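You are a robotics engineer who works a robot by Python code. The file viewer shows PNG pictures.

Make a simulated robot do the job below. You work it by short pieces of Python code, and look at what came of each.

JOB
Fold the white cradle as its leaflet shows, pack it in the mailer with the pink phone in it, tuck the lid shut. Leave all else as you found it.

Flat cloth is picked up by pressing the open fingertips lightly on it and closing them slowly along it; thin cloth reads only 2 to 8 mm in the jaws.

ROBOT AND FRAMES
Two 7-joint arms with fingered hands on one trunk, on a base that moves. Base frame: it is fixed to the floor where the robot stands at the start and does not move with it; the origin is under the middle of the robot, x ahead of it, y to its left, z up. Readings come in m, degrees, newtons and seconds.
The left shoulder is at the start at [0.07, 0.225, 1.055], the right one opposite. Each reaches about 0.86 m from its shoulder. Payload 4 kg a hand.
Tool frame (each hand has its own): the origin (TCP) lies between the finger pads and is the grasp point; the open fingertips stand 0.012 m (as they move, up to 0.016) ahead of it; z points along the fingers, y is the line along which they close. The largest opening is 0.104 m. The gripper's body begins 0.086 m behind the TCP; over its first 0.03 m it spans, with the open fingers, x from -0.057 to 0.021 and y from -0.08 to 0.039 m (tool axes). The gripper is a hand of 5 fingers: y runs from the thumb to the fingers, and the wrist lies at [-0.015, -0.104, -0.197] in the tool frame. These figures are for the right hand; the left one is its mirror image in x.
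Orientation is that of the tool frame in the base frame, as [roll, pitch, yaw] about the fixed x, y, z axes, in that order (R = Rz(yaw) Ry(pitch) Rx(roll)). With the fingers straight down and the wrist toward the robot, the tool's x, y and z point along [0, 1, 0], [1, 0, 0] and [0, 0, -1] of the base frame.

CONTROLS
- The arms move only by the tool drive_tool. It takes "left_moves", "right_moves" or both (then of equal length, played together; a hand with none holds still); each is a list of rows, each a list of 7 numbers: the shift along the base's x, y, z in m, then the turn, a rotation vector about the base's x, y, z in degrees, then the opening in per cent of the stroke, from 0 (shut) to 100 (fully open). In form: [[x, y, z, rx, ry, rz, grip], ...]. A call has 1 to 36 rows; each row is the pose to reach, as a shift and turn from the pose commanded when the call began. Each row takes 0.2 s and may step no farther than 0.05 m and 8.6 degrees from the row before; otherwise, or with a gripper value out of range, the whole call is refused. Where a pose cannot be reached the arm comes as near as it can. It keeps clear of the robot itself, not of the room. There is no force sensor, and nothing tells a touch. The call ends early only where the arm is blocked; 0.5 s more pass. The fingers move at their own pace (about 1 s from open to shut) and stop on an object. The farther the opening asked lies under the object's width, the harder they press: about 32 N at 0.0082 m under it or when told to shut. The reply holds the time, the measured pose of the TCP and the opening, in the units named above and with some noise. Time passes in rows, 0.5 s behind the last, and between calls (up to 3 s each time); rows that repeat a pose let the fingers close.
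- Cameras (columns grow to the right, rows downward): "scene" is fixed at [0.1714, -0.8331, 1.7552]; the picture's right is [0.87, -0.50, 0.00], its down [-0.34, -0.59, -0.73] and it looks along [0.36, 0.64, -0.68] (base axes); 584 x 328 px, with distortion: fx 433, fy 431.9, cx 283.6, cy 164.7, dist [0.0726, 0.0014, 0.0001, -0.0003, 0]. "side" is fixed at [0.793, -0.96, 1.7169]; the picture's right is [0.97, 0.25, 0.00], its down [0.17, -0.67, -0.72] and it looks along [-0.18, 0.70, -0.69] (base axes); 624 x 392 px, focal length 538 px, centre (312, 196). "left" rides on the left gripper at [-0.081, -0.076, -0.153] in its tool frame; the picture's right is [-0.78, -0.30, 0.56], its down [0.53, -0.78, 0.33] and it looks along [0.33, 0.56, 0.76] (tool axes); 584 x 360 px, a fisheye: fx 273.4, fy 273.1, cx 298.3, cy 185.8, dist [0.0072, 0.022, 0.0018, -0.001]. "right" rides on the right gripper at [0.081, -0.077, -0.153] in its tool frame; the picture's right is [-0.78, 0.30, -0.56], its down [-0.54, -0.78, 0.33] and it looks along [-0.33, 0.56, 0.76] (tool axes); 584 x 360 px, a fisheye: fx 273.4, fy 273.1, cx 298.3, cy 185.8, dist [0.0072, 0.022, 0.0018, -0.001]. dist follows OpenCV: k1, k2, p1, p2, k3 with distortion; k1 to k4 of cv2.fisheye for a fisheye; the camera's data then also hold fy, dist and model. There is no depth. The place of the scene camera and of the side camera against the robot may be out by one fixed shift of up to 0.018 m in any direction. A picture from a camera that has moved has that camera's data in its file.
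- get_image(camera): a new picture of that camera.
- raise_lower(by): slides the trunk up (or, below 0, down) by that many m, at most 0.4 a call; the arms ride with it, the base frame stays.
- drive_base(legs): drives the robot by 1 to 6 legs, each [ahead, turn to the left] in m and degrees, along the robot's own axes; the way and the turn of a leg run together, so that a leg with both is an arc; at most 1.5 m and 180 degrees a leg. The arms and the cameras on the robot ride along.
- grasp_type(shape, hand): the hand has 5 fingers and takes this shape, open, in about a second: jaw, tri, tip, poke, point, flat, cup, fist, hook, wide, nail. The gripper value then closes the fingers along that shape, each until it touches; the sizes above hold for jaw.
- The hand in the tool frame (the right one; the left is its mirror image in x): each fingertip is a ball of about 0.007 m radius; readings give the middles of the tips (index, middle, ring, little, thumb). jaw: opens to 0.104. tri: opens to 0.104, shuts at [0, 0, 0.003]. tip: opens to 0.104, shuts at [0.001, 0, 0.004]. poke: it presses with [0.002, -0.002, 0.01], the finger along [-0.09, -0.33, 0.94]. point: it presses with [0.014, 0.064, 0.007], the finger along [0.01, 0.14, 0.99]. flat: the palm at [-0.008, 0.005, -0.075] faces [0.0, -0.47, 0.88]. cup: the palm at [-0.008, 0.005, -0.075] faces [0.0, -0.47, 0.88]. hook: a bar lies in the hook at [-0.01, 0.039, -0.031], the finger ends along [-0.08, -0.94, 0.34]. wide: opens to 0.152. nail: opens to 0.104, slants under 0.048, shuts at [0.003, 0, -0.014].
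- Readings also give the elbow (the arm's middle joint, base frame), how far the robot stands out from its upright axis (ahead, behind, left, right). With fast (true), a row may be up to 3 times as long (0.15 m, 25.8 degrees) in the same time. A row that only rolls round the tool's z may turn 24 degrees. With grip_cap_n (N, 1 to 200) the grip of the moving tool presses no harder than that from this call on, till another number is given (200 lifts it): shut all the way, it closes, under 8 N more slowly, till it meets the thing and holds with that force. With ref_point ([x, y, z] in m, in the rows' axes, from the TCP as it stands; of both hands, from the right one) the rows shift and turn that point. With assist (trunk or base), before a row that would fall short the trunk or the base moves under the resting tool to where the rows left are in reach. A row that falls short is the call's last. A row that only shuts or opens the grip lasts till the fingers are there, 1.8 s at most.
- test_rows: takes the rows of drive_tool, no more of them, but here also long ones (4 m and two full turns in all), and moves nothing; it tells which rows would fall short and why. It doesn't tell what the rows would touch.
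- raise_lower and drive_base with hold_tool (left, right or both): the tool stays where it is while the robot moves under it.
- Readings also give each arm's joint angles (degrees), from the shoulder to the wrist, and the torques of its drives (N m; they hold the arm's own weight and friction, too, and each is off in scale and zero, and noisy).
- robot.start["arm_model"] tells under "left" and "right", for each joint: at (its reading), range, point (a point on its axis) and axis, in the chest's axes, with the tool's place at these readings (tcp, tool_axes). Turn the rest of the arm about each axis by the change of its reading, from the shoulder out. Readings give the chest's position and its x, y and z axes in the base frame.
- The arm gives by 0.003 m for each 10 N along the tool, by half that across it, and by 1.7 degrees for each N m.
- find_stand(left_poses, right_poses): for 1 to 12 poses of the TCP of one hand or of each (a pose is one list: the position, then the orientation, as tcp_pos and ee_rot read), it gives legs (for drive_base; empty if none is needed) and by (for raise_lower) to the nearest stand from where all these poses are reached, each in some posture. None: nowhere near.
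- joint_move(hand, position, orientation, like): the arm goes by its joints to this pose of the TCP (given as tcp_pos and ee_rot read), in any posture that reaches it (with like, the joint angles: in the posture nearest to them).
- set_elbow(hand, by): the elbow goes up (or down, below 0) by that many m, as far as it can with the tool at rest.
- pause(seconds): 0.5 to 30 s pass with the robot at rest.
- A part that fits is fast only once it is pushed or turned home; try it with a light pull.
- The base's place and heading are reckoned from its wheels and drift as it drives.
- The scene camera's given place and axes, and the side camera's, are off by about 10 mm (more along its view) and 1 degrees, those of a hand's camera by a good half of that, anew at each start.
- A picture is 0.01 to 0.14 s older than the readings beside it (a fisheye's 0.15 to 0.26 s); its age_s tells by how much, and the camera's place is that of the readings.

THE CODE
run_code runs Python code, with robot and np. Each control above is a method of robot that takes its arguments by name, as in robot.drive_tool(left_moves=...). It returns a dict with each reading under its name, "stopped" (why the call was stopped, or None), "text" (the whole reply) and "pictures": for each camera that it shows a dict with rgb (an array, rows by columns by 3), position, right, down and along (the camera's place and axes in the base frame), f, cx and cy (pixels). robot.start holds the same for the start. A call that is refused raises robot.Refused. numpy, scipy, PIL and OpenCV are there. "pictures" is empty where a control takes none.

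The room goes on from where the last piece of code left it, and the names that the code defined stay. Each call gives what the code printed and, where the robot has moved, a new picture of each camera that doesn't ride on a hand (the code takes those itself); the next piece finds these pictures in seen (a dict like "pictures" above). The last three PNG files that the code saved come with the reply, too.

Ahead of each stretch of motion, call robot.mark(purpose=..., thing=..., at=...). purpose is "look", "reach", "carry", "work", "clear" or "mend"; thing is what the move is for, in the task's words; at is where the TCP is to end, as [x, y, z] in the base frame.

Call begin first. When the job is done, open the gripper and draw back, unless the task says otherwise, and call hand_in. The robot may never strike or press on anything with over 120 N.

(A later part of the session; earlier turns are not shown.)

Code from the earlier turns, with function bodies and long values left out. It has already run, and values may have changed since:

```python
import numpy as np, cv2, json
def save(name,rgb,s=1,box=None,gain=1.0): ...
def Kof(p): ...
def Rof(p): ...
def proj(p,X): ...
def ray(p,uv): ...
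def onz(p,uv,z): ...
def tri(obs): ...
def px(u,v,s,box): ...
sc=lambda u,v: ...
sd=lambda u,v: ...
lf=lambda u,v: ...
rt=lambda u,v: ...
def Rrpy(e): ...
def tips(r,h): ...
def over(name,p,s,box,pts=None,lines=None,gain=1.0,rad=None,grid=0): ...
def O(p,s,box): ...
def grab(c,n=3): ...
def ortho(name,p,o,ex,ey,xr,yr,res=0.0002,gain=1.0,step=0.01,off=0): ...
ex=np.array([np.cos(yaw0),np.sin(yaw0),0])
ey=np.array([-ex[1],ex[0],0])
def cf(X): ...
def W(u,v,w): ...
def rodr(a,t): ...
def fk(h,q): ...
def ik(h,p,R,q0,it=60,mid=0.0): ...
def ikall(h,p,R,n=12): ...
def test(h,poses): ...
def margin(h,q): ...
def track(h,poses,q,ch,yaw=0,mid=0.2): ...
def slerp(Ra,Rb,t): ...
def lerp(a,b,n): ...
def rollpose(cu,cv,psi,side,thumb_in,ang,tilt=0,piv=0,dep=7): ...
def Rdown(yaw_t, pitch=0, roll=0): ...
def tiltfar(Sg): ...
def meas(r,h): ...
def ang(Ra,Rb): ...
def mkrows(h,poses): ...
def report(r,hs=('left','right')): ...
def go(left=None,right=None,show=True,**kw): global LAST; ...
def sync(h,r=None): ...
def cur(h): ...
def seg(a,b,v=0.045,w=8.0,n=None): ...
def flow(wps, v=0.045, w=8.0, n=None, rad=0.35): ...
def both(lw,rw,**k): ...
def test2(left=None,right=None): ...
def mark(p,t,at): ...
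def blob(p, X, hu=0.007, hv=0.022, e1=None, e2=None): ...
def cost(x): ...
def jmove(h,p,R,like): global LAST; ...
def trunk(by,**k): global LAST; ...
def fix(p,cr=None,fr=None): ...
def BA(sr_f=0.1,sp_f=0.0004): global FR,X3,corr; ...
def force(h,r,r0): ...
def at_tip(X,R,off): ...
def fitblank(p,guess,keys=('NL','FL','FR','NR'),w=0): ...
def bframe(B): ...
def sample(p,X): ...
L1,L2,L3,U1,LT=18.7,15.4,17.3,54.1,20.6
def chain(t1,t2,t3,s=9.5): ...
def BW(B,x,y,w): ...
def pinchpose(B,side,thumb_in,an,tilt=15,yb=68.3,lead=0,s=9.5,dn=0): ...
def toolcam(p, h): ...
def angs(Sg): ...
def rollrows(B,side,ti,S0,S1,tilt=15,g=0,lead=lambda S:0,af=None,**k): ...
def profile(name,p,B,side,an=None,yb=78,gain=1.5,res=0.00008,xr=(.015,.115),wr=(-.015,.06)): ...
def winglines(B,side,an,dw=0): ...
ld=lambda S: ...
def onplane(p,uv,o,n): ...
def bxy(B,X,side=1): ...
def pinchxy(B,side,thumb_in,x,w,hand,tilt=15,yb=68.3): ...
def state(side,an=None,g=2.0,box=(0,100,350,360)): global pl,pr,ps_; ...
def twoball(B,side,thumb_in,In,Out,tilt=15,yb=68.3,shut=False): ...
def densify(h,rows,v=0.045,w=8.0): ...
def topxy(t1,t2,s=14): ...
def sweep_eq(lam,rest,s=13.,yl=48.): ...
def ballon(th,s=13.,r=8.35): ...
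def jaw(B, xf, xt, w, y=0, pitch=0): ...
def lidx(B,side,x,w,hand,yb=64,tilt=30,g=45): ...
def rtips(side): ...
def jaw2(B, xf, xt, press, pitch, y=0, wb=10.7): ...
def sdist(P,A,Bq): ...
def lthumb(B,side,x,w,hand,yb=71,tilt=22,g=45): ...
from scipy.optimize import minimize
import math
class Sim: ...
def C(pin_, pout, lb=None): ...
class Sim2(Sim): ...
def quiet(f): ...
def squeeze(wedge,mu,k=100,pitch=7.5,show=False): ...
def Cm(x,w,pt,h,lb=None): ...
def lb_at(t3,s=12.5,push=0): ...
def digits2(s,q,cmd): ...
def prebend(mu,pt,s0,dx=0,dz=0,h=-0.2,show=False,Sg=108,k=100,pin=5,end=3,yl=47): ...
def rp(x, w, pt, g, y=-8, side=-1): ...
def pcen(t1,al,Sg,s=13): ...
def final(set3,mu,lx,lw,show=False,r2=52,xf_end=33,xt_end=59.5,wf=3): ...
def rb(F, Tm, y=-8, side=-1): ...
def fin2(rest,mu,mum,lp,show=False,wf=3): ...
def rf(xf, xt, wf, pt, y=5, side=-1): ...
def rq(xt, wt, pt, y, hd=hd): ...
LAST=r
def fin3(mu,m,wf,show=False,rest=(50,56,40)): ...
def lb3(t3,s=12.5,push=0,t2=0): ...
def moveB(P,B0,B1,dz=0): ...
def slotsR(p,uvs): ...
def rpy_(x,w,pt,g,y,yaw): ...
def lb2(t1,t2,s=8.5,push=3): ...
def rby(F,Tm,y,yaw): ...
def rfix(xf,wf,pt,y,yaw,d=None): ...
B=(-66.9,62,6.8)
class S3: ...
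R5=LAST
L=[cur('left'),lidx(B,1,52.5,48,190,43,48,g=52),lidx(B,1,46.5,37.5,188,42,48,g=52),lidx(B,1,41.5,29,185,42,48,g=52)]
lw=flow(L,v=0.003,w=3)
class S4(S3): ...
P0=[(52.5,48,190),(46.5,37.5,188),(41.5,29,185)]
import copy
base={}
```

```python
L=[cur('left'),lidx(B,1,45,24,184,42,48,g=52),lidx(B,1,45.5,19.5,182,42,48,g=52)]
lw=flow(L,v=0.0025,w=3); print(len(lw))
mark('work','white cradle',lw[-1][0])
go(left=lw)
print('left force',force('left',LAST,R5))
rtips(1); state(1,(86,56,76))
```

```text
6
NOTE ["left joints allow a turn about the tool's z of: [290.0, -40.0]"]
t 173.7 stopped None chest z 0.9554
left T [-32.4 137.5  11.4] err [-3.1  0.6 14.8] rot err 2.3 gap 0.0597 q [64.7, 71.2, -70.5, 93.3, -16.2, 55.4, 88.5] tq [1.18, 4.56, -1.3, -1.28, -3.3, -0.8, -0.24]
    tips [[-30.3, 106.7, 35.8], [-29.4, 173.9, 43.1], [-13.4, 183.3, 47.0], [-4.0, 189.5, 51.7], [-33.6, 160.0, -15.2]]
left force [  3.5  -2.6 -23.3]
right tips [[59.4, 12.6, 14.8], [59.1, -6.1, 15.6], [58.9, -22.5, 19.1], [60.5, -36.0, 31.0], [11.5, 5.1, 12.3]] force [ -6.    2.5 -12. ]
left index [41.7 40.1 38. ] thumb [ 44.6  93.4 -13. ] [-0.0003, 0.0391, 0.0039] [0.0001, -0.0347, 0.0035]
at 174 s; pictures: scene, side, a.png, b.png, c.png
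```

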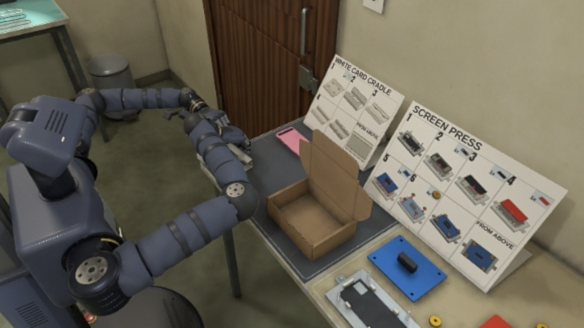

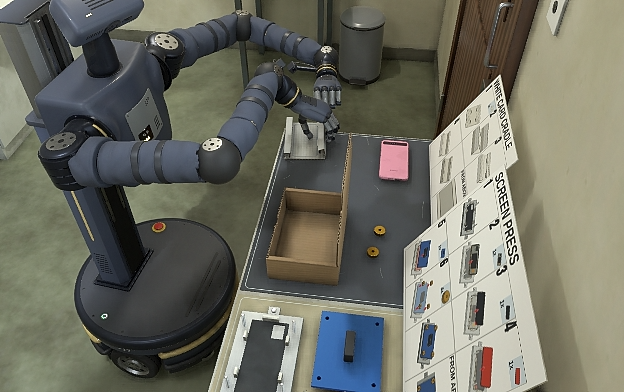

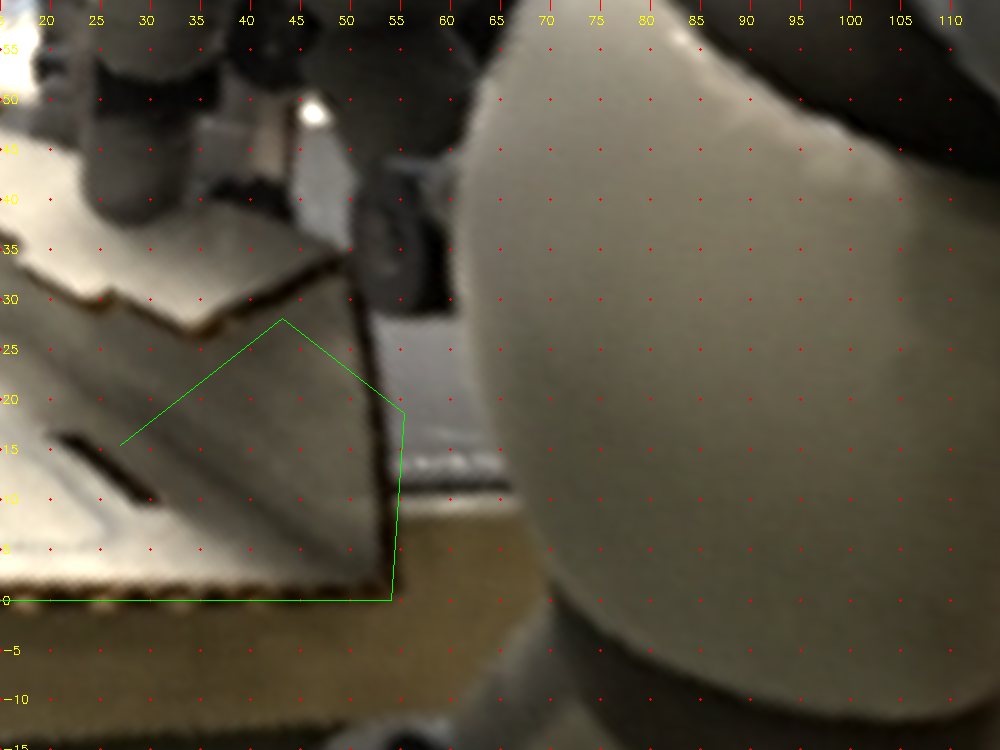

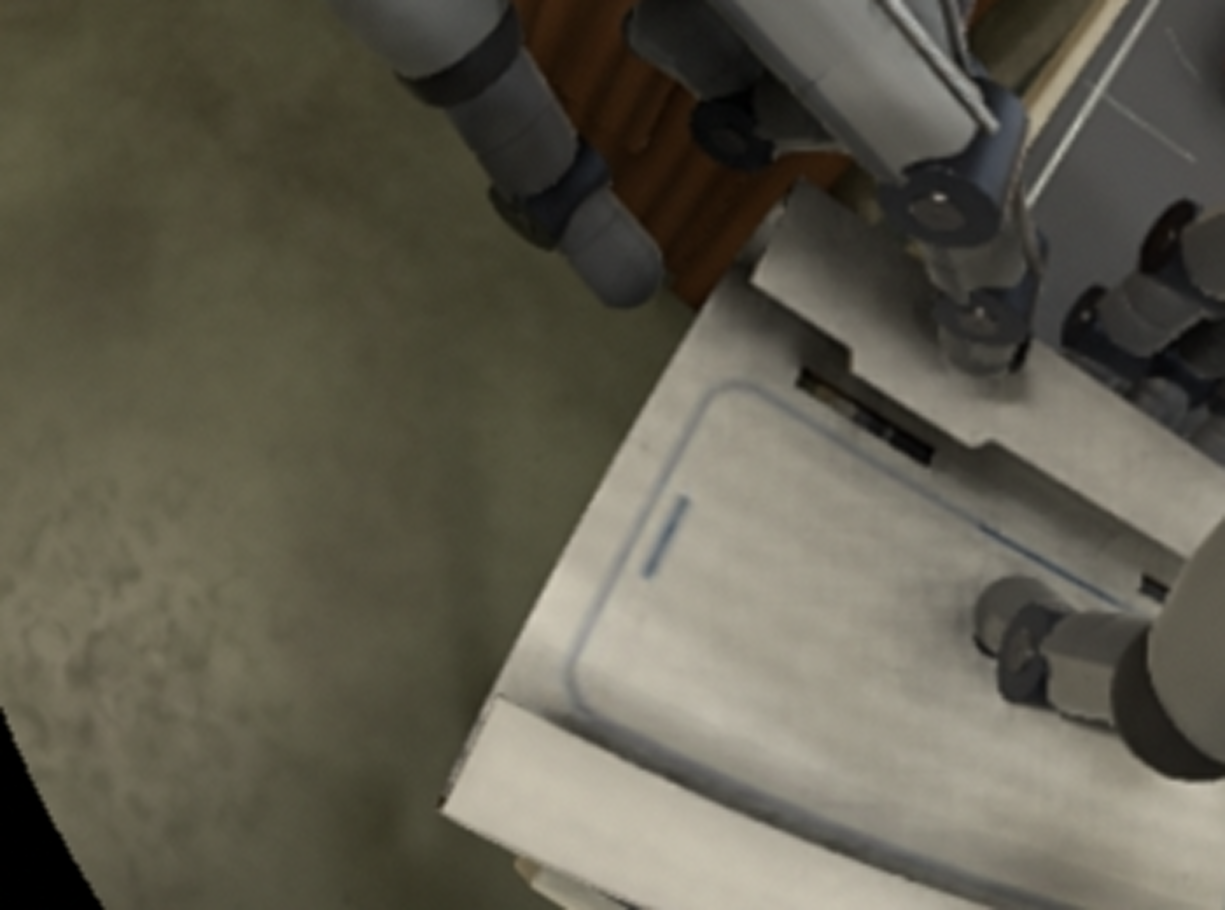

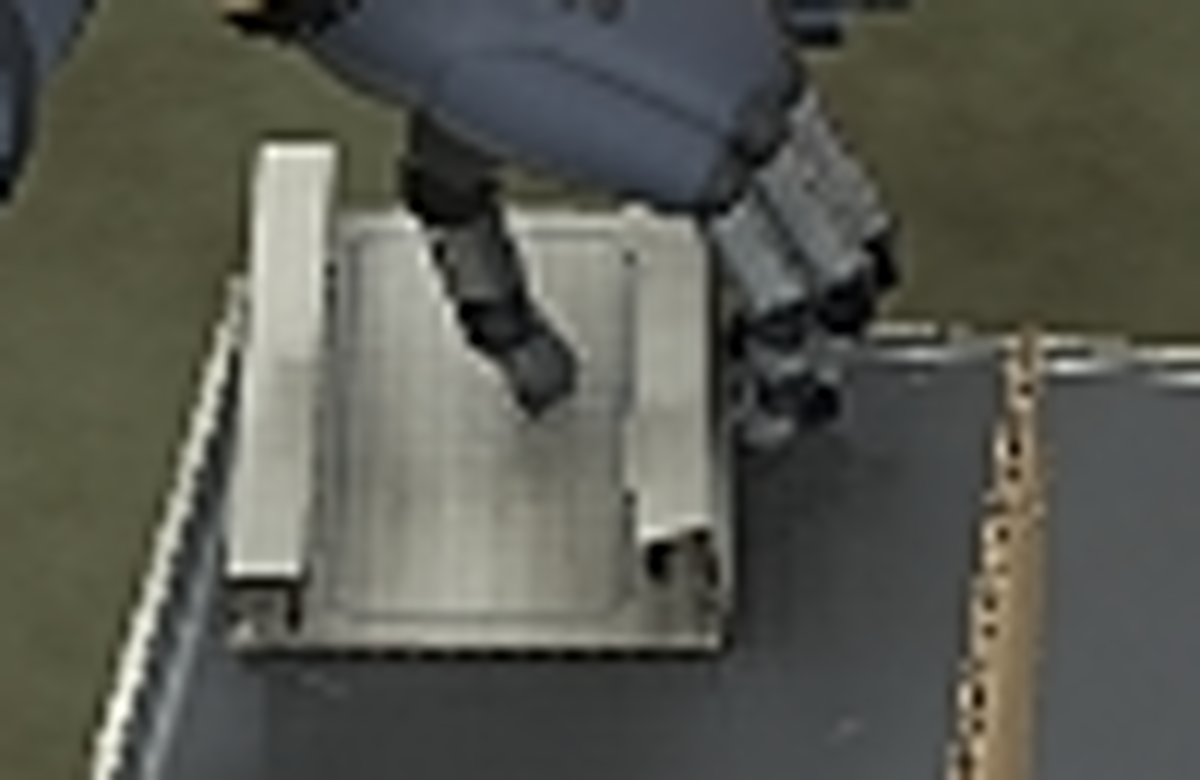

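```python
L=[cur('left'),lidx(B,1,40,17.5,183,42,48,g=52)]
lw=flow(L,v=0.0018,w=3); print(len(lw))
mark('work','white cradle',lw[-1][0])
go(left=lw)
print('left force',force('left',LAST,R5))
rtips(1); state(1,(86,56,76))
```

```text
5
NOTE ["left joints allow a turn about the tool's z of: [290.0, -40.0]"]
t 175.2 stopped None chest z 0.9554
left T [-37.4 136.8  11. ] err [-3.   0.6 16.3] rot err 2.6 gap 0.0585 q [63.9, 72.0, -70.2, 94.8, -15.7, 54.6, 86.9] tq [-0.32, 7.1, -2.52, -1.76, -4.19, -0.82, -0.28]
    tips [[-34.2, 107.6, 34.3], [-35.0, 173.3, 42.7], [-19.1, 182.7, 46.8], [-9.8, 188.9, 51.7], [-38.0, 159.3, -15.7]]
left force [  2.9   1.1 -26.7]
right tips [[57.5, 12.2, 15.4], [58.7, -5.0, 14.8], [58.7, -22.1, 18.7], [60.4, -35.7, 30.5], [13.4, 5.7, 11.7]] force [ -4.9   1.3 -12.7]
left index [37.8 41.4 36.5] thumb [ 40.2  93.1 -13.5] [0.0014, 0.0373, 0.004] [0.0001, -0.0347, 0.0035]
at 175 s; pictures: scene, side, a.png, b.png, c.png
```

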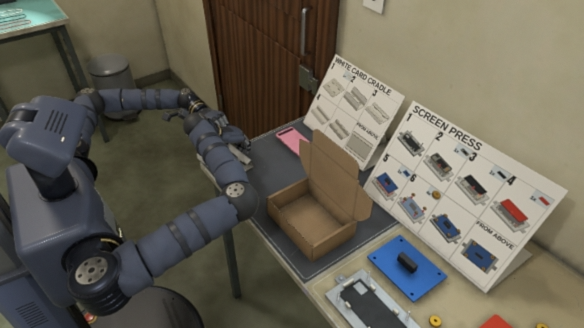

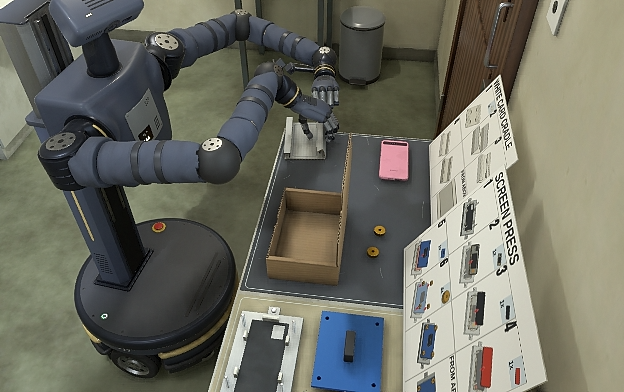

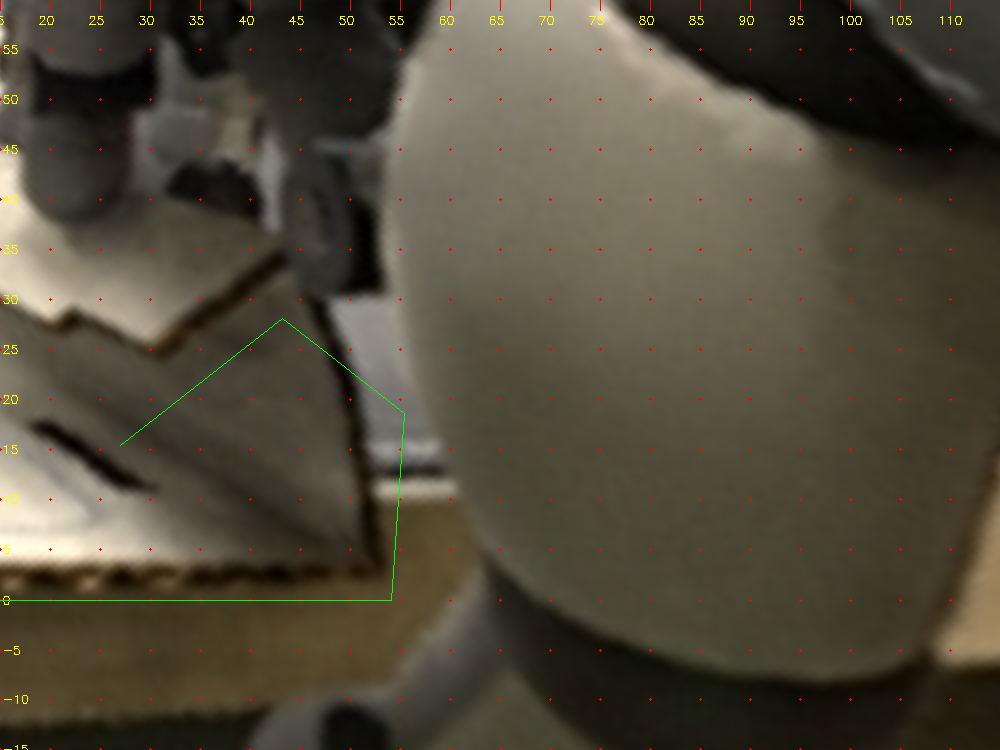

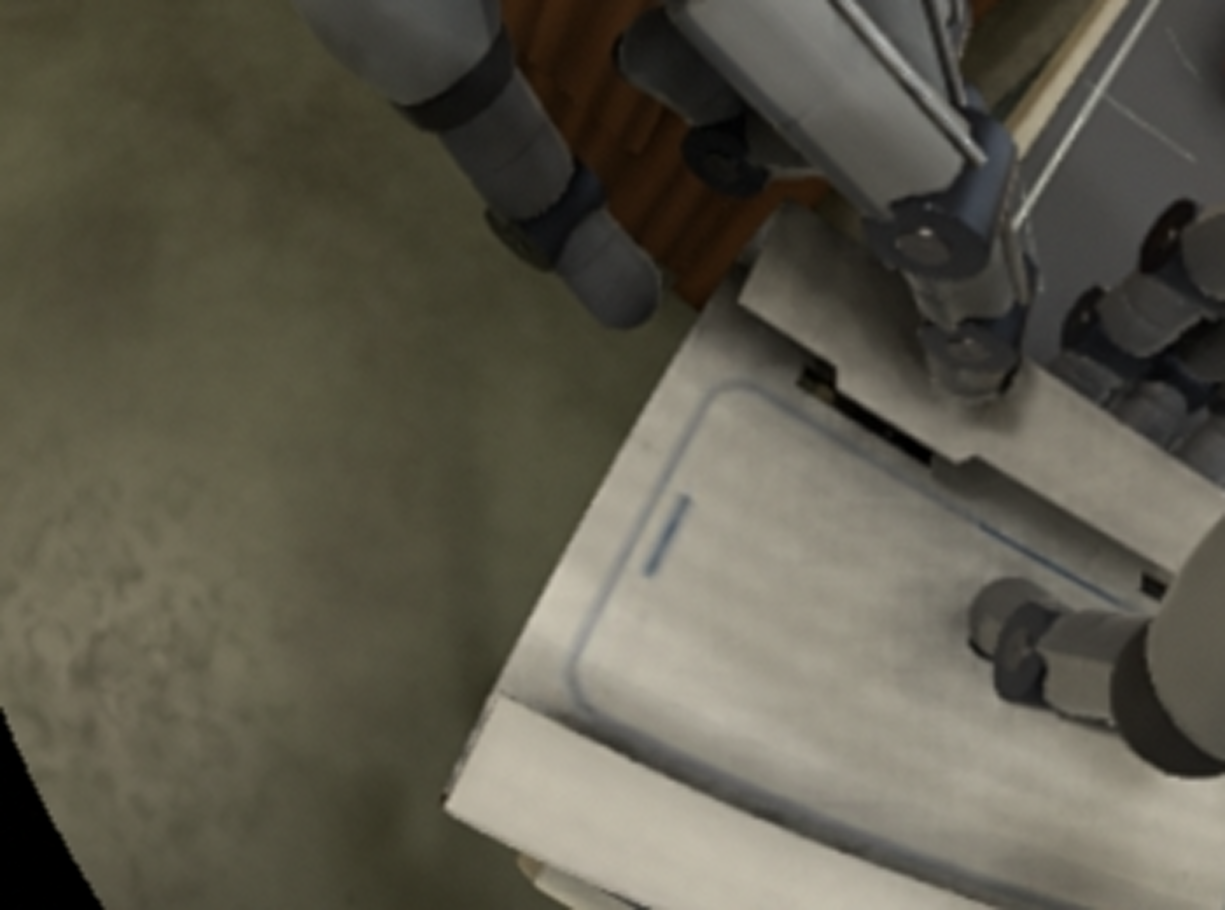

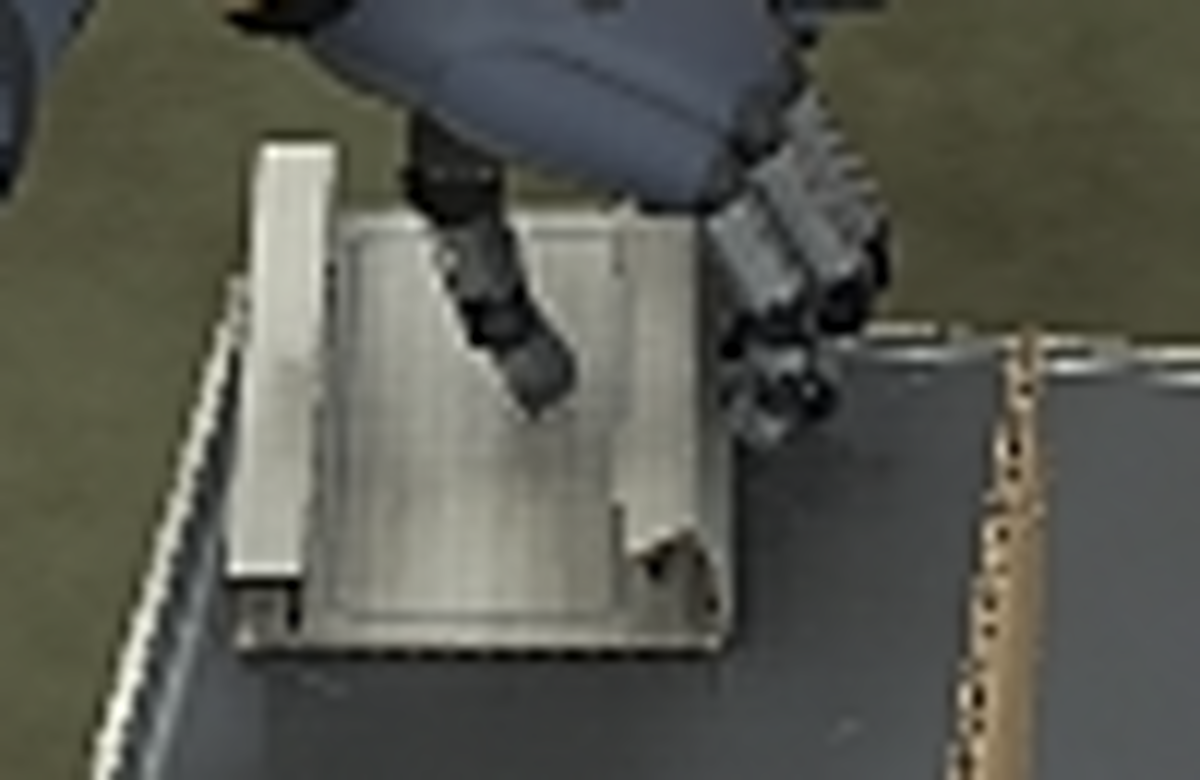

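```python
L=[cur('left'),lidx(B,1,37,16.5,181,42,48,g=52)]
lw=flow(L,v=0.0015,w=3); print(len(lw))
mark('work','white cradle',lw[-1][0])
go(left=lw)
print('left force',force('left',LAST,R5))
rtips(1); state(1,(86,56,76))
```

```text
4
NOTE ["left joints allow a turn about the tool's z of: [290.0, -40.0]"]
t 176.2 stopped None chest z 0.957
left T [-42.7 133.2   9.7] err [-4.6 -2.6 16.1] rot err 2.4 gap 0.0559 q [64.0, 72.0, -70.6, 95.2, -15.8, 55.0, 88.6] tq [1.81, 8.39, -1.04, -5.38, -4.03, -2.27, -0.37]
    tips [[-43.0, 104.8, 31.1], [-38.8, 169.5, 41.4], [-22.7, 178.8, 45.0], [-13.1, 184.8, 49.6], [-44.1, 155.7, -16.9]]
left force [  9.    4.6 -24.4]
right tips [[55.0, 12.9, 15.1], [57.4, -4.0, 14.6], [56.8, -21.3, 18.8], [58.4, -34.8, 30.7], [11.5, 5.5, 11.6]] force [ -4.2   0.1 -11.3]
left index [28.8 39.7 33.3] thumb [ 33.8  90.3 -14.7] [-0.0025, 0.0352, 0.0041] [0.0001, -0.0347, 0.0035]
at 176 s; pictures: scene, side, a.png, b.png, c.png
```

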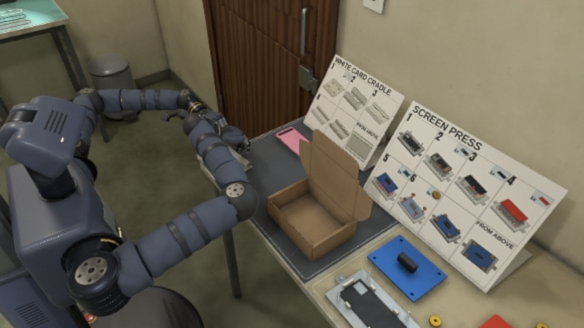

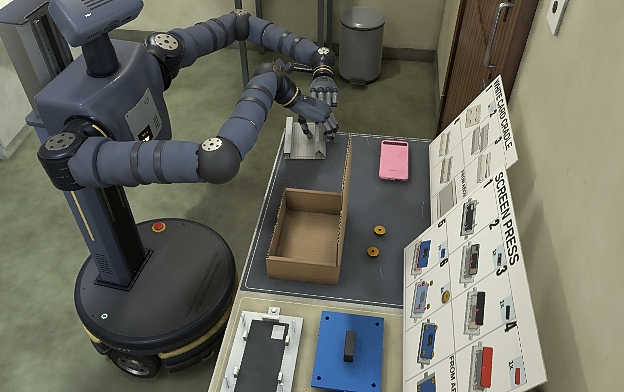

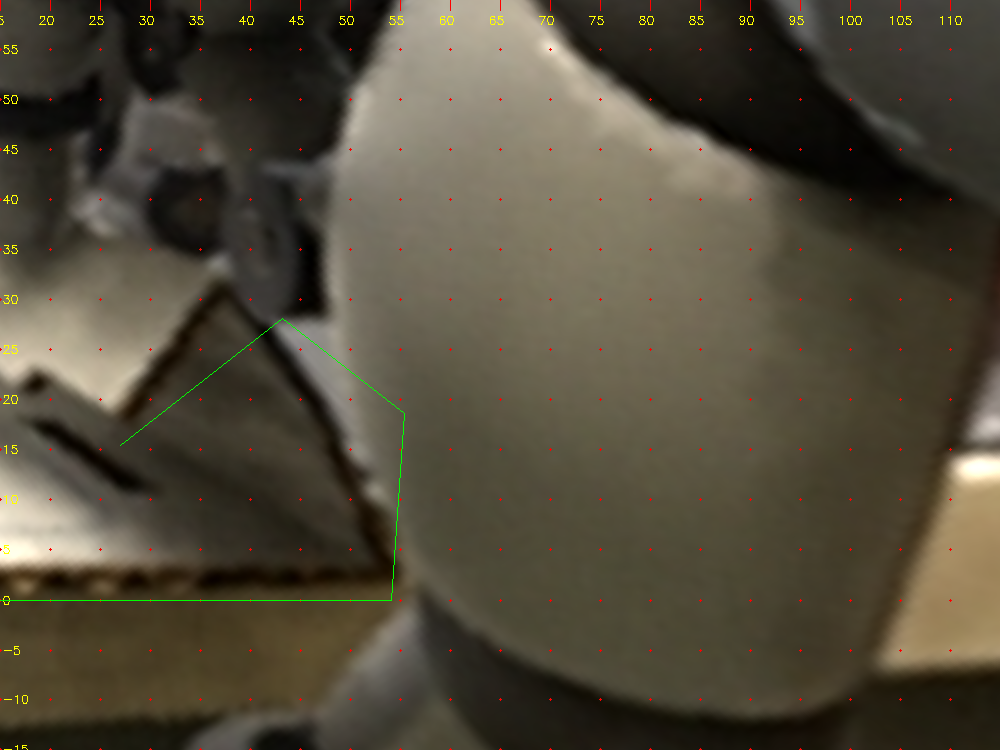

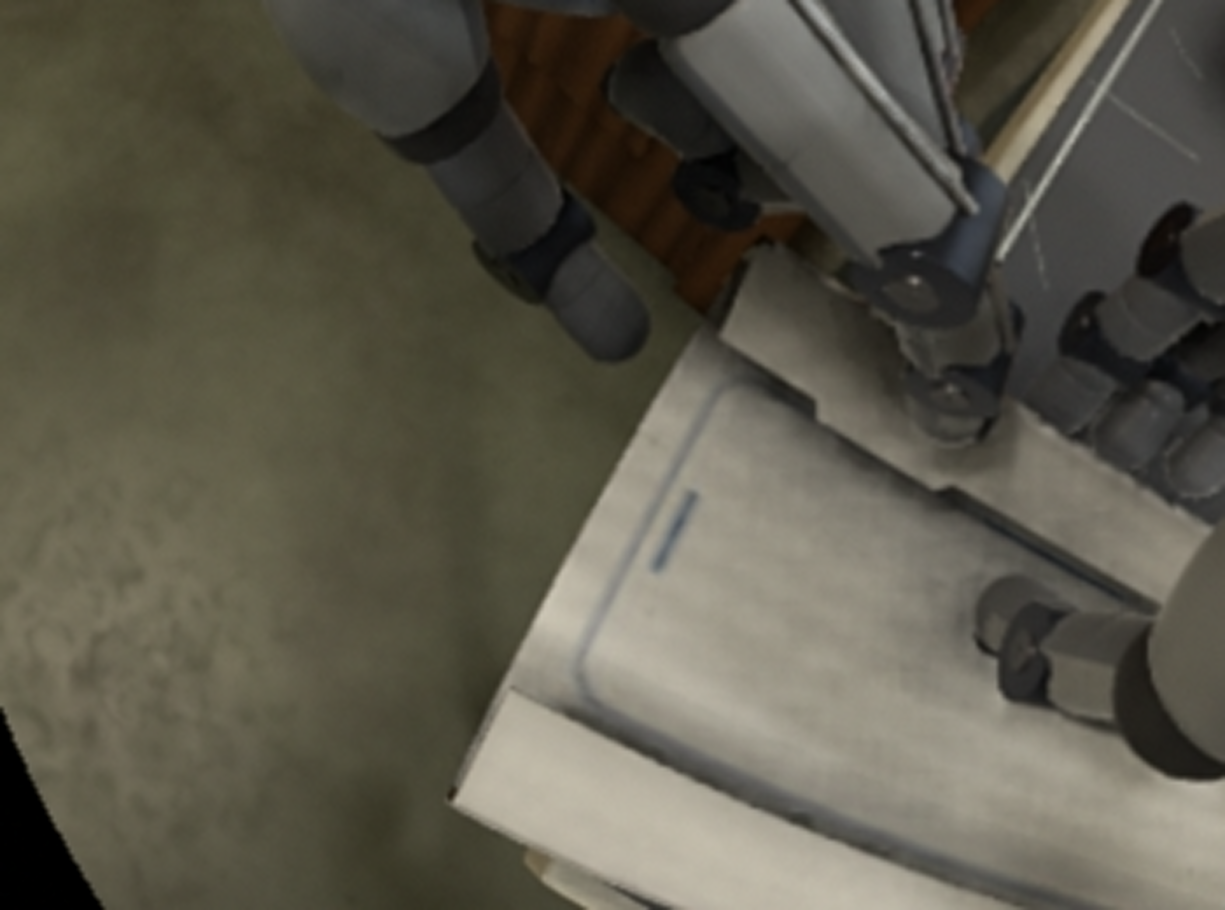

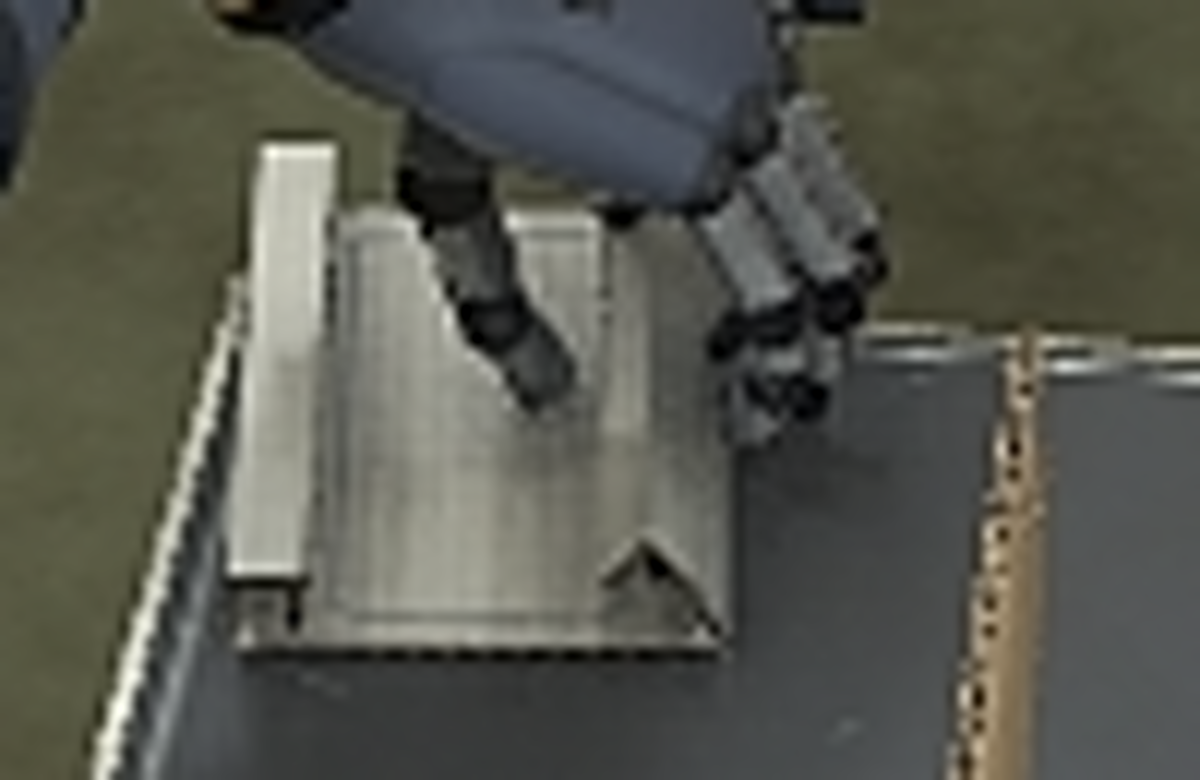

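```python
class S5(S3):
    def __init__(s,mu,Mp=160,**k):
        super().__init__(mu,th=(85,3,74),**k); s.Mp=Mp; s.mx=np.radians([90,3,148.]); s.rest=np.radians([45,2,74.]); s.kv=7.8*57.3; s.tp=Mp/s.kv; s.wt=11.5; s.kt=2.5; s.kf=3.
    def env(s,i,t):
        if i!=1: return 95.
        return s.kv*t if t<s.tp else max(95.,s.Mp-(s.Mp-95)*(t-s.tp)/0.5)
    def con(s,q,c):
        r=S3.con(s,q,c); P,a=s.pts(q); A=P[2]; d=np.array([math.cos(a[2]),math.sin(a[2])])
        for j,(cx,cz) in enumerate([(s.thumb,s.wt),(s.thumb-5,s.wt+8),(s.thumb-10,s.wt+16)]):
            t=(cx-A[0])*d[0]+(cz-A[1])*d[1]; tt=min(max(t,0),L3-1.2); r['T%d'%j]=(8.35-math.hypot(cx-A[0]-d[0]*tt,cz-A[1]-d[1]*tt),t+7*a[2] if t<L3-1.2 else t)
        return r
    def step(s,c,hand):
        q0=s.q.copy(); c0=s.prev; K={'L':8,'F':s.kf,'tab':30,'T0':s.kt,'T1':s.kt,'T2':s.kt}; dh=math.radians(hand-s.hand)*7
        N={k:K[k]*max(v[0],0) for k,v in c0.items()}; yl=s.mx-s.rest; My=[s.env(i,s.mx[i]-(0.035 if i==1 else 0)) for i in range(3)]; kk=np.array(My)/yl
        def E(q):
            e=0.5*s.kx*q[3]**2+0.5*s.kz*q[4]**2+0.3*((q-q0)**2).sum()
            for i in range(3):
                d=q[i]/10-s.rest[i]
                if d<yl[i]: e+=0.5*kk[i]*d*d
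                else: x=d-yl[i]; e+=0.5*My[i]*yl[i]+x*0.5*(My[i]+s.env(i,s.mx[i]+x-(0.035 if i==1 else 0)))
            for k,(p,t) in s.con(q,c).items():
                if p>0: e+=0.5*K[k]*p*p
                if k=='L' and N.get(k,0)>0: e+=s.mu*N[k]*math.sqrt((t-c0[k][1]-dh)**2+0.001)
                if k in('tab','T0') and N.get(k,0)>0: e+=0.6*N[k]*math.sqrt((t-c0[k][1])**2+0.001)
            return e
        s.q=minimize(E,q0,method='BFGS',options=dict(maxiter=60,gtol=0.02)).x
        th=s.q[:3]/10; up=th>s.mx; dr=0.5*(th-s.mx)
        if th[1]<s.tp+0.035: dr[1]=0
        else: dr[1]*=1.3
        s.rest=np.where(up,s.rest+dr,s.rest); s.mx=np.maximum(s.mx,th); s.prev=s.con(s.q,c); s.hand=hand; s.c=c
    def go(s,W_,ds=0.3):
        # rows: x,w,hand,thumb x,finger x
        out=[]; s.hand=W_[0][2]
        for A,Bq in zip(W_,W_[1:]):
            n=int(np.abs(np.subtract(Bq,A))[[0,1,3,4]].max()/ds)+1
            for t in list(np.arange(1,n+1)/n)+[1]*8:
                v=np.add(A,np.subtract(Bq,A)*t); s.thumb=v[3]; s.xf=v[4]; s.step(v[:2],v[2])
            P,a=s.pts(s.q); ball=np.add(s.c,s.q[3:5]); sc=(ball-P[2])@np.array([math.cos(a[2]),math.sin(a[2])])
            out.append('%s th %s tab %s s %.1f FL %s T %.0f F %.0f'%(Bq,np.degrees(s.q[:3]/10).round(0),P[3].round(0),sc,(s.q[3:]*[s.kx,s.kz]).round(0),s.kt*sum(max(0,s.prev['T%d'%j][0]) for j in range(3)),s.kf*max(0,s.prev['F'][0])))
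        return out
H=[(52,48,190,15,61),(46,37.5,188,15,61),(41,29,185,15,61),(45,19.5,182,12,60),(39.5,17.5,183,12,60),(36.5,16.5,181,12,59)]
base={}
for Mp in (150,190):
    for mu in (0.7,1.0):
        s=S5(mu,Mp,kx=1.1,kz=1.4); print(Mp,mu); print('\n'.join(s.go(H))); base[(Mp,mu)]=s
```

```text
150 0.7
(46, 37.5, 188, 15, 61) th [91.  7. 91.] tab [33. 31.] s 4.4 FL [0. 5.] T 0 F 4
(41, 29, 185, 15, 61) th [100.  12.  95.] tab [28. 24.] s 2.4 FL [-1. 12.] T 0 F 0
(45, 19.5, 182, 12, 60) th [ 98.  16. 100.] tab [29. 22.] s 2.1 FL [-5. 23.] T 0 F 1
(39.5, 17.5, 183, 12, 60) th [117.  15.  92.] tab [21. 14.] s 1.5 FL [-10.  19.] T 0 F 0
(36.5, 16.5, 181, 12, 59) th [127.  14.  87.] tab [18. 10.] s 1.0 FL [-12.  16.] T 0 F 0
150 1.0
(46, 37.5, 188, 15, 61) th [91.  7. 91.] tab [33. 31.] s 4.3 FL [0. 5.] T 0 F 4
(41, 29, 185, 15, 61) th [100.  12.  94.] tab [27. 24.] s 2.2 FL [-1. 12.] T 0 F 0
(45, 19.5, 182, 12, 60) th [99. 16. 96.] tab [28. 22.] s 1.8 FL [-5. 23.] T 0 F 1
(39.5, 17.5, 183, 12, 60) th [120.  14.  86.] tab [19. 15.] s 1.0 FL [-11.  19.] T 0 F 0
(36.5, 16.5, 181, 12, 59) th [126.  14.  83.] tab [17. 12.] s 0.5 FL [-11.  17.] T 1 F 0
190 0.7
(46, 37.5, 188, 15, 61) th [91.  7. 91.] tab [33. 31.] s 4.4 FL [0. 5.] T 0 F 4
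(41, 29, 185, 15, 61) th [100.  12.  95.] tab [28. 24.] s 2.4 FL [-1. 12.] T 0 F 0
(45, 19.5, 182, 12, 60) th [ 98.  16. 100.] tab [29. 22.] s 2.1 FL [-5. 23.] T 0 F 1
(39.5, 17.5, 183, 12, 60) th [117.  15.  92.] tab [21. 14.] s 1.5 FL [-10.  19.] T 0 F 0
(36.5, 16.5, 181, 12, 59) th [127.  14.  87.] tab [18. 10.] s 1.0 FL [-12.  16.] T 0 F 0
190 1.0
(46, 37.5, 188, 15, 61) th [91.  7. 91.] tab [33. 31.] s 4.3 FL [0. 5.] T 0 F 4
(41, 29, 185, 15, 61) th [100.  12.  94.] tab [27. 24.] s 2.2 FL [-1. 12.] T 0 F 0
(45, 19.5, 182, 12, 60) th [99. 16. 96.] tab [28. 22.] s 1.8 FL [-5. 23.] T 0 F 1
(39.5, 17.5, 183, 12, 60) th [120.  14.  86.] tab [19. 15.] s 1.0 FL [-11.  19.] T 0 F 0
(36.5, 16.5, 181, 12, 59) th [126.  14.  83.] tab [17. 12.] s 0.5 FL [-11.  17.] T 1 F 0
at 176 s; pictures: none, as the robot has not moved
```

```python
S5.env=lambda s,i,t:(115. if i!=1 else (s.kv*t if t<s.tp else max(115.,s.Mp-(s.Mp-115)*(t-s.tp)/0.5)))
H=[(50.5,48,190,15,61),(46,37.5,188,15,61),(42,29,185,15,61),(47,19,182,12,60),(42,16,183,12,60),(39,15,181,12,59)]
base={}
for Mp in (165,200):
    for mu in (0.7,1.0):
        s=S5(mu,Mp,kx=1.1,kz=1.4); o=s.go(H); print(Mp,mu,o[-3],o[-1],sep='\n   '); base[(Mp,mu)]=s
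```

```text
165
   0.7
   (47, 19, 182, 12, 60) th [ 92.  14. 112.] tab [34. 21.] s 3.5 FL [-4. 24.] T 0 F 6
   (39, 15, 181, 12, 59) th [ 94.  11. 145.] tab [42. 15.] s 18.6 FL [-4.  5.] T 0 F 7
165
   1.0
   (47, 19, 182, 12, 60) th [ 93.  14. 107.] tab [33. 22.] s 3.0 FL [-4. 24.] T 0 F 5
   (39, 15, 181, 12, 59) th [119.  19.  92.] tab [21. 12.] s 1.8 FL [-12.  20.] T 0 F 0
200
   0.7
   (47, 19, 182, 12, 60) th [ 92.  14. 112.] tab [34. 21.] s 3.5 FL [-4. 24.] T 0 F 6
   (39, 15, 181, 12, 59) th [ 94.  11. 145.] tab [42. 15.] s 18.6 FL [-4.  5.] T 0 F 7
200
   1.0
   (47, 19, 182, 12, 60) th [ 93.  14. 107.] tab [33. 22.] s 3.0 FL [-4. 24.] T 0 F 5
   (39, 15, 181, 12, 59) th [119.  19.  92.] tab [21. 12.] s 1.8 FL [-12.  20.] T 0 F 0
at 176 s; pictures: none, as the robot has not moved
```

```python
base={}
for Mp in (165,200,240):
    s=S5(1.0,Mp,kx=1.1,kz=1.4); s.go(H[:-1]+[(40.5,15,181,12,59)]); base[Mp]=s
h0=(40.5,15,181,12,59)
for nm,path in dict(thumb=[(40.5,15,181,20,59),(40.5,15,181,25,59),(40.5,15,181,30,59)],
                    press=[(45,13,178,18,59),(46,9,175,20,59),(46,5,172,20,59)],
                    both=[(43,13,178,21,59),(43,11,175,25,59),(43,11,172,29,59)]).items():
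    print(nm)
    for k,s0 in base.items():
        s=copy.deepcopy(s0); print(' ',k); print('    '+'\n    '.join(s.go([h0]+path)))
```

```text
thumb
  165
    (40.5, 15, 181, 20, 59) th [112.  20.  97.] tab [24. 14.] s 2.2 FL [-10.  22.] T 0 F 0
    (40.5, 15, 181, 25, 59) th [107.  19. 101.] tab [26. 16.] s 3.0 FL [-8. 24.] T 2 F 0
    (40.5, 15, 181, 30, 59) th [102.  19. 112.] tab [31. 16.] s 3.2 FL [-6. 24.] T 4 F 1
  200
    (40.5, 15, 181, 20, 59) th [112.  20.  97.] tab [24. 14.] s 2.2 FL [-10.  22.] T 0 F 0
    (40.5, 15, 181, 25, 59) th [107.  19. 101.] tab [26. 16.] s 3.0 FL [-8. 24.] T 2 F 0
    (40.5, 15, 181, 30, 59) th [102.  19. 112.] tab [31. 16.] s 3.2 FL [-6. 24.] T 4 F 1
  240
    (40.5, 15, 181, 20, 59) th [112.  20.  97.] tab [24. 14.] s 2.2 FL [-10.  22.] T 0 F 0
    (40.5, 15, 181, 25, 59) th [107.  19. 101.] tab [26. 16.] s 3.0 FL [-8. 24.] T 2 F 0
    (40.5, 15, 181, 30, 59) th [102.  19. 112.] tab [31. 16.] s 3.2 FL [-6. 24.] T 4 F 1
press
  165
    (45, 13, 178, 18, 59) th [103.  22.  99.] tab [27. 17.] s 2.4 FL [-10.  28.] T 0 F 0
    (46, 9, 175, 20, 59) th [84. 96. 56.] tab [30.  2.] s 0.9 FL [-12.  17.] T 0 F 15
    (46, 5, 172, 20, 59) th [ 82. 103.  46.] tab [29.  2.] s 1.5 FL [-11.  21.] T 0 F 17
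  200
    (45, 13, 178, 18, 59) th [103.  22.  99.] tab [27. 17.] s 2.4 FL [-10.  28.] T 0 F 0
    (46, 9, 175, 20, 59) th [109.  26.  93.] tab [24. 14.] s 1.9 FL [-15.  30.] T 0 F 0
    (46, 5, 172, 20, 59) th [ 84. 104.  38.] tab [27.  2.] s 2.0 FL [-12.  19.] T 0 F 15
  240
    (45, 13, 178, 18, 59) th [103.  22.  99.] tab [27. 17.] s 2.4 FL [-10.  28.] T 0 F 0
    (46, 9, 175, 20, 59) th [109.  26.  93.] tab [24. 14.] s 1.9 FL [-15.  30.] T 0 F 0
    (46, 5, 172, 20, 59) th [108.  30.  90.] tab [24. 14.] s 1.8 FL [-15.  34.] T 2 F 0
both
  165
    (43, 13, 178, 21, 59) th [109.  22.  96.] tab [25. 15.] s 2.1 FL [-12.  25.] T 0 F 0
    (43, 11, 175, 25, 59) th [106.  23.  97.] tab [26. 16.] s 2.4 FL [-10.  29.] T 3 F 0
    (43, 11, 172, 29, 59) th [85. 92. 63.] tab [31.  2.] s 0.6 FL [-9. 15.] T 6 F 14
  200
    (43, 13, 178, 21, 59) th [109.  22.  96.] tab [25. 15.] s 2.1 FL [-12.  25.] T 0 F 0
    (43, 11, 175, 25, 59) th [106.  23.  97.] tab [26. 16.] s 2.4 FL [-10.  29.] T 3 F 0
    (43, 11, 172, 29, 59) th [102.  23. 105.] tab [29. 16.] s 2.1 FL [-7. 30.] T 5 F 1
  240
    (43, 13, 178, 21, 59) th [109.  22.  96.] tab [25. 15.] s 2.1 FL [-12.  25.] T 0 F 0
    (43, 11, 175, 25, 59) th [106.  23.  97.] tab [26. 16.] s 2.4 FL [-10.  29.] T 3 F 0
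    (43, 11, 172, 29, 59) th [102.  23. 105.] tab [29. 16.] s 2.1 FL [-7. 30.] T 5 F 1
at 176 s; pictures: none, as the robot has not moved
```

```python
L=[cur('left'),lidx(B,1,41.5,14.5,179,42,48,g=52),lidx(B,1,42.5,11,176,42,48,g=52)]
lw=flow(L,v=0.002,w=3); print(len(lw))
mark('work','white cradle',lw[-1][0])
go(left=lw)
print('left force',force('left',LAST,R5))
rtips(1); state(1,(90,90,90))
```

```text
5
NOTE ["left joints allow a turn about the tool's z of: [290.0, -40.0]"]
t 177.7 stopped None chest z 0.9556
left T [-43.7 134.6   8.3] err [-9.3 -1.6 20.1] rot err 3.6 gap 0.057 q [64.3, 70.2, -71.3, 92.0, -15.0, 58.3, 92.0] tq [-0.52, 7.99, -2.82, -7.48, -5.26, -4.17, -0.55]
    tips [[-41.9, 106.6, 30.6], [-36.3, 171.5, 38.7], [-19.7, 180.4, 40.8], [-9.7, 186.3, 44.4], [-46.7, 156.6, -18.6]]
left force [ 16.2   2.2 -30.7]
right tips [[56.1, 13.3, 16.4], [56.4, -2.9, 15.9], [55.8, -20.1, 20.1], [57.4, -33.6, 32.1], [10.1, 7.3, 12.1]] force [ -3.3   0.2 -10.9]
left index [30.1 41.3 32.8] thumb [ 31.2  91.5 -16.4] [-0.0016, 0.0356, 0.004] [0.0001, -0.0347, 0.0035]
at 179 s; pictures: scene, side, a.png, b.png, c.png
```

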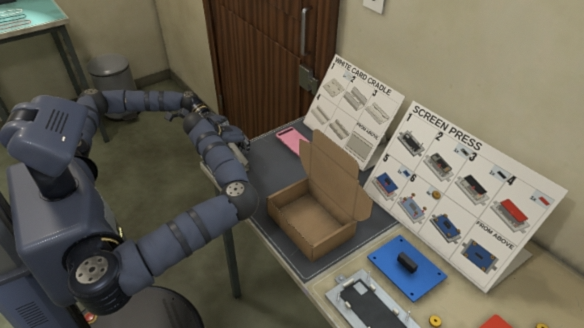

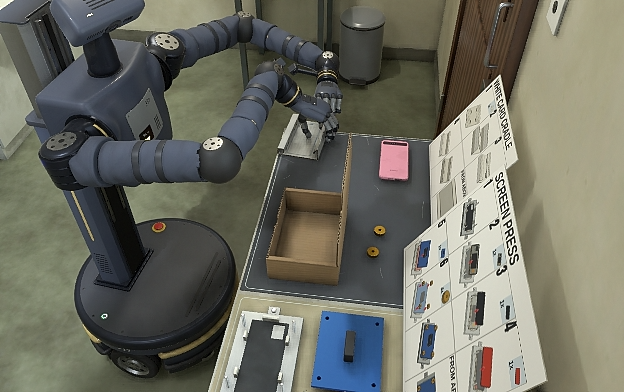

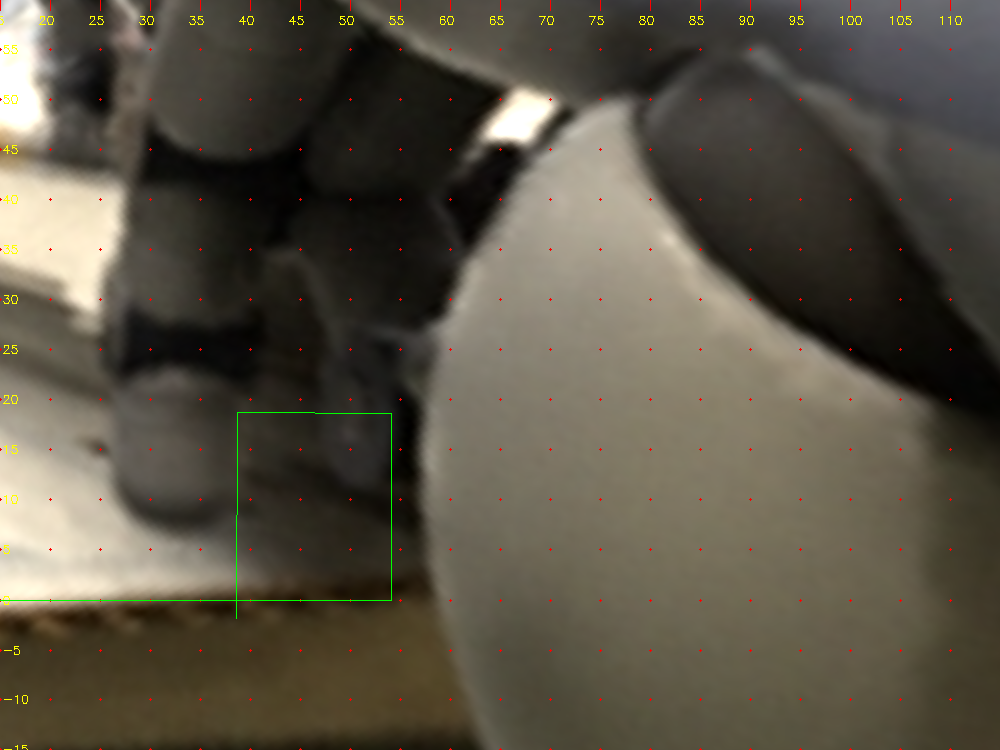

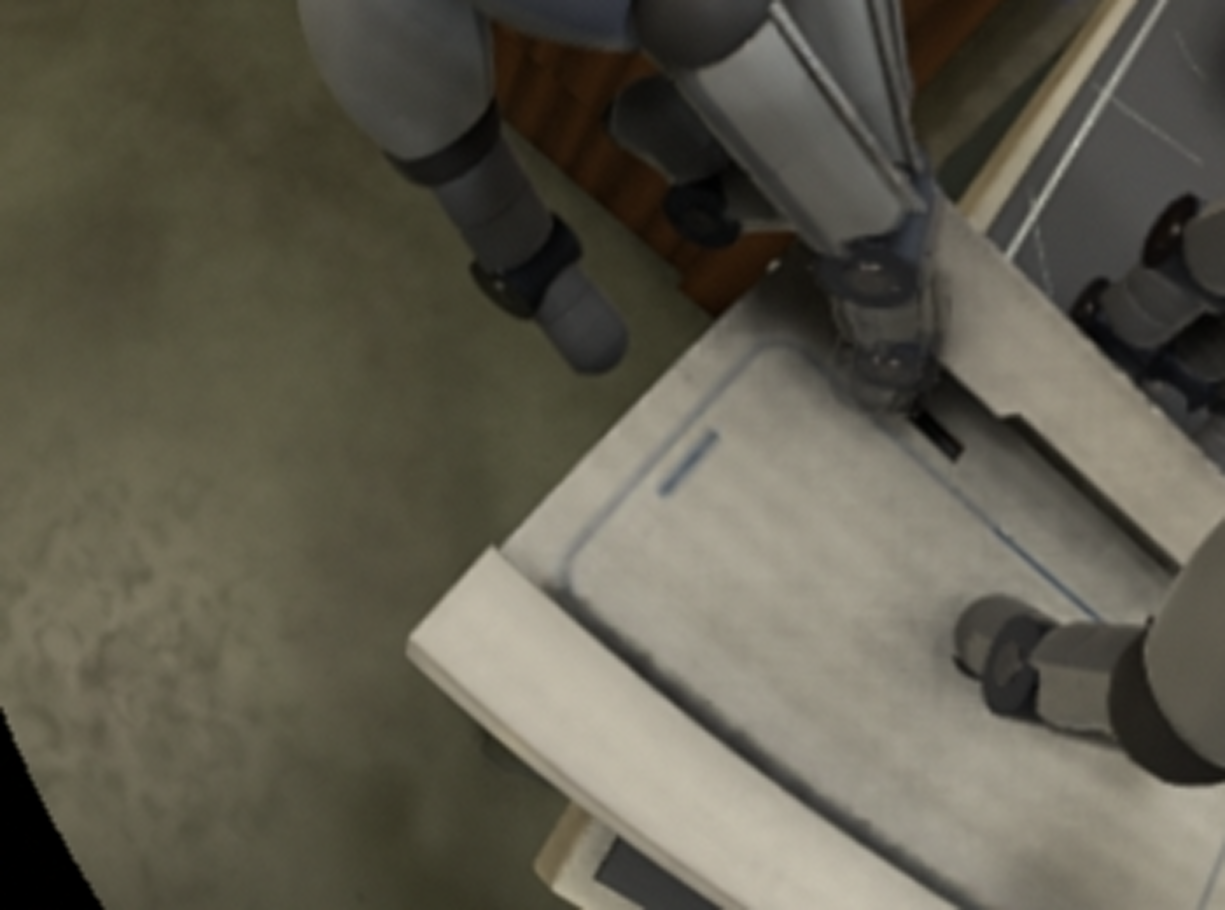

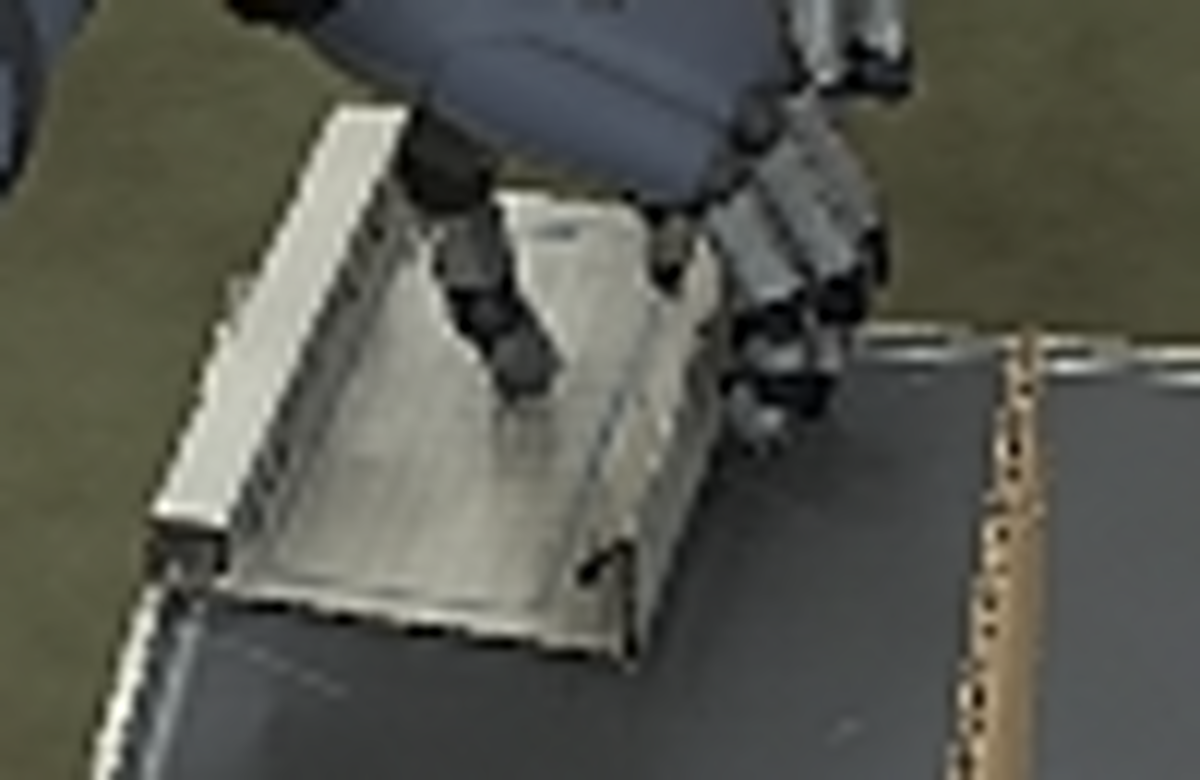

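```python
r=robot.get_image(camera='left'); print([k for k in r.keys()][:40]); print(r['text'][:1500])
pl=grab('left',2); pr=grab('right',2); ps_=grab('side',3)
ortho('a.png',fix(ps_),W(0,0,-0.9),ex,ey,(-.15,.04),(-.04,.17),res=0.0002,gain=1.0)
ortho('b.png',fix(pr),W(0,0,-0.9),ex,ey,(-.13,.05),(-.02,.17),res=0.0002,gain=1.2)
save('c.png',pl['rgb'],2.5,None,1.5)
```

```text
['stopped', 'text', 'taken', 'pictures']
taken
at 179 s; pictures: a.png, b.png, c.png
```

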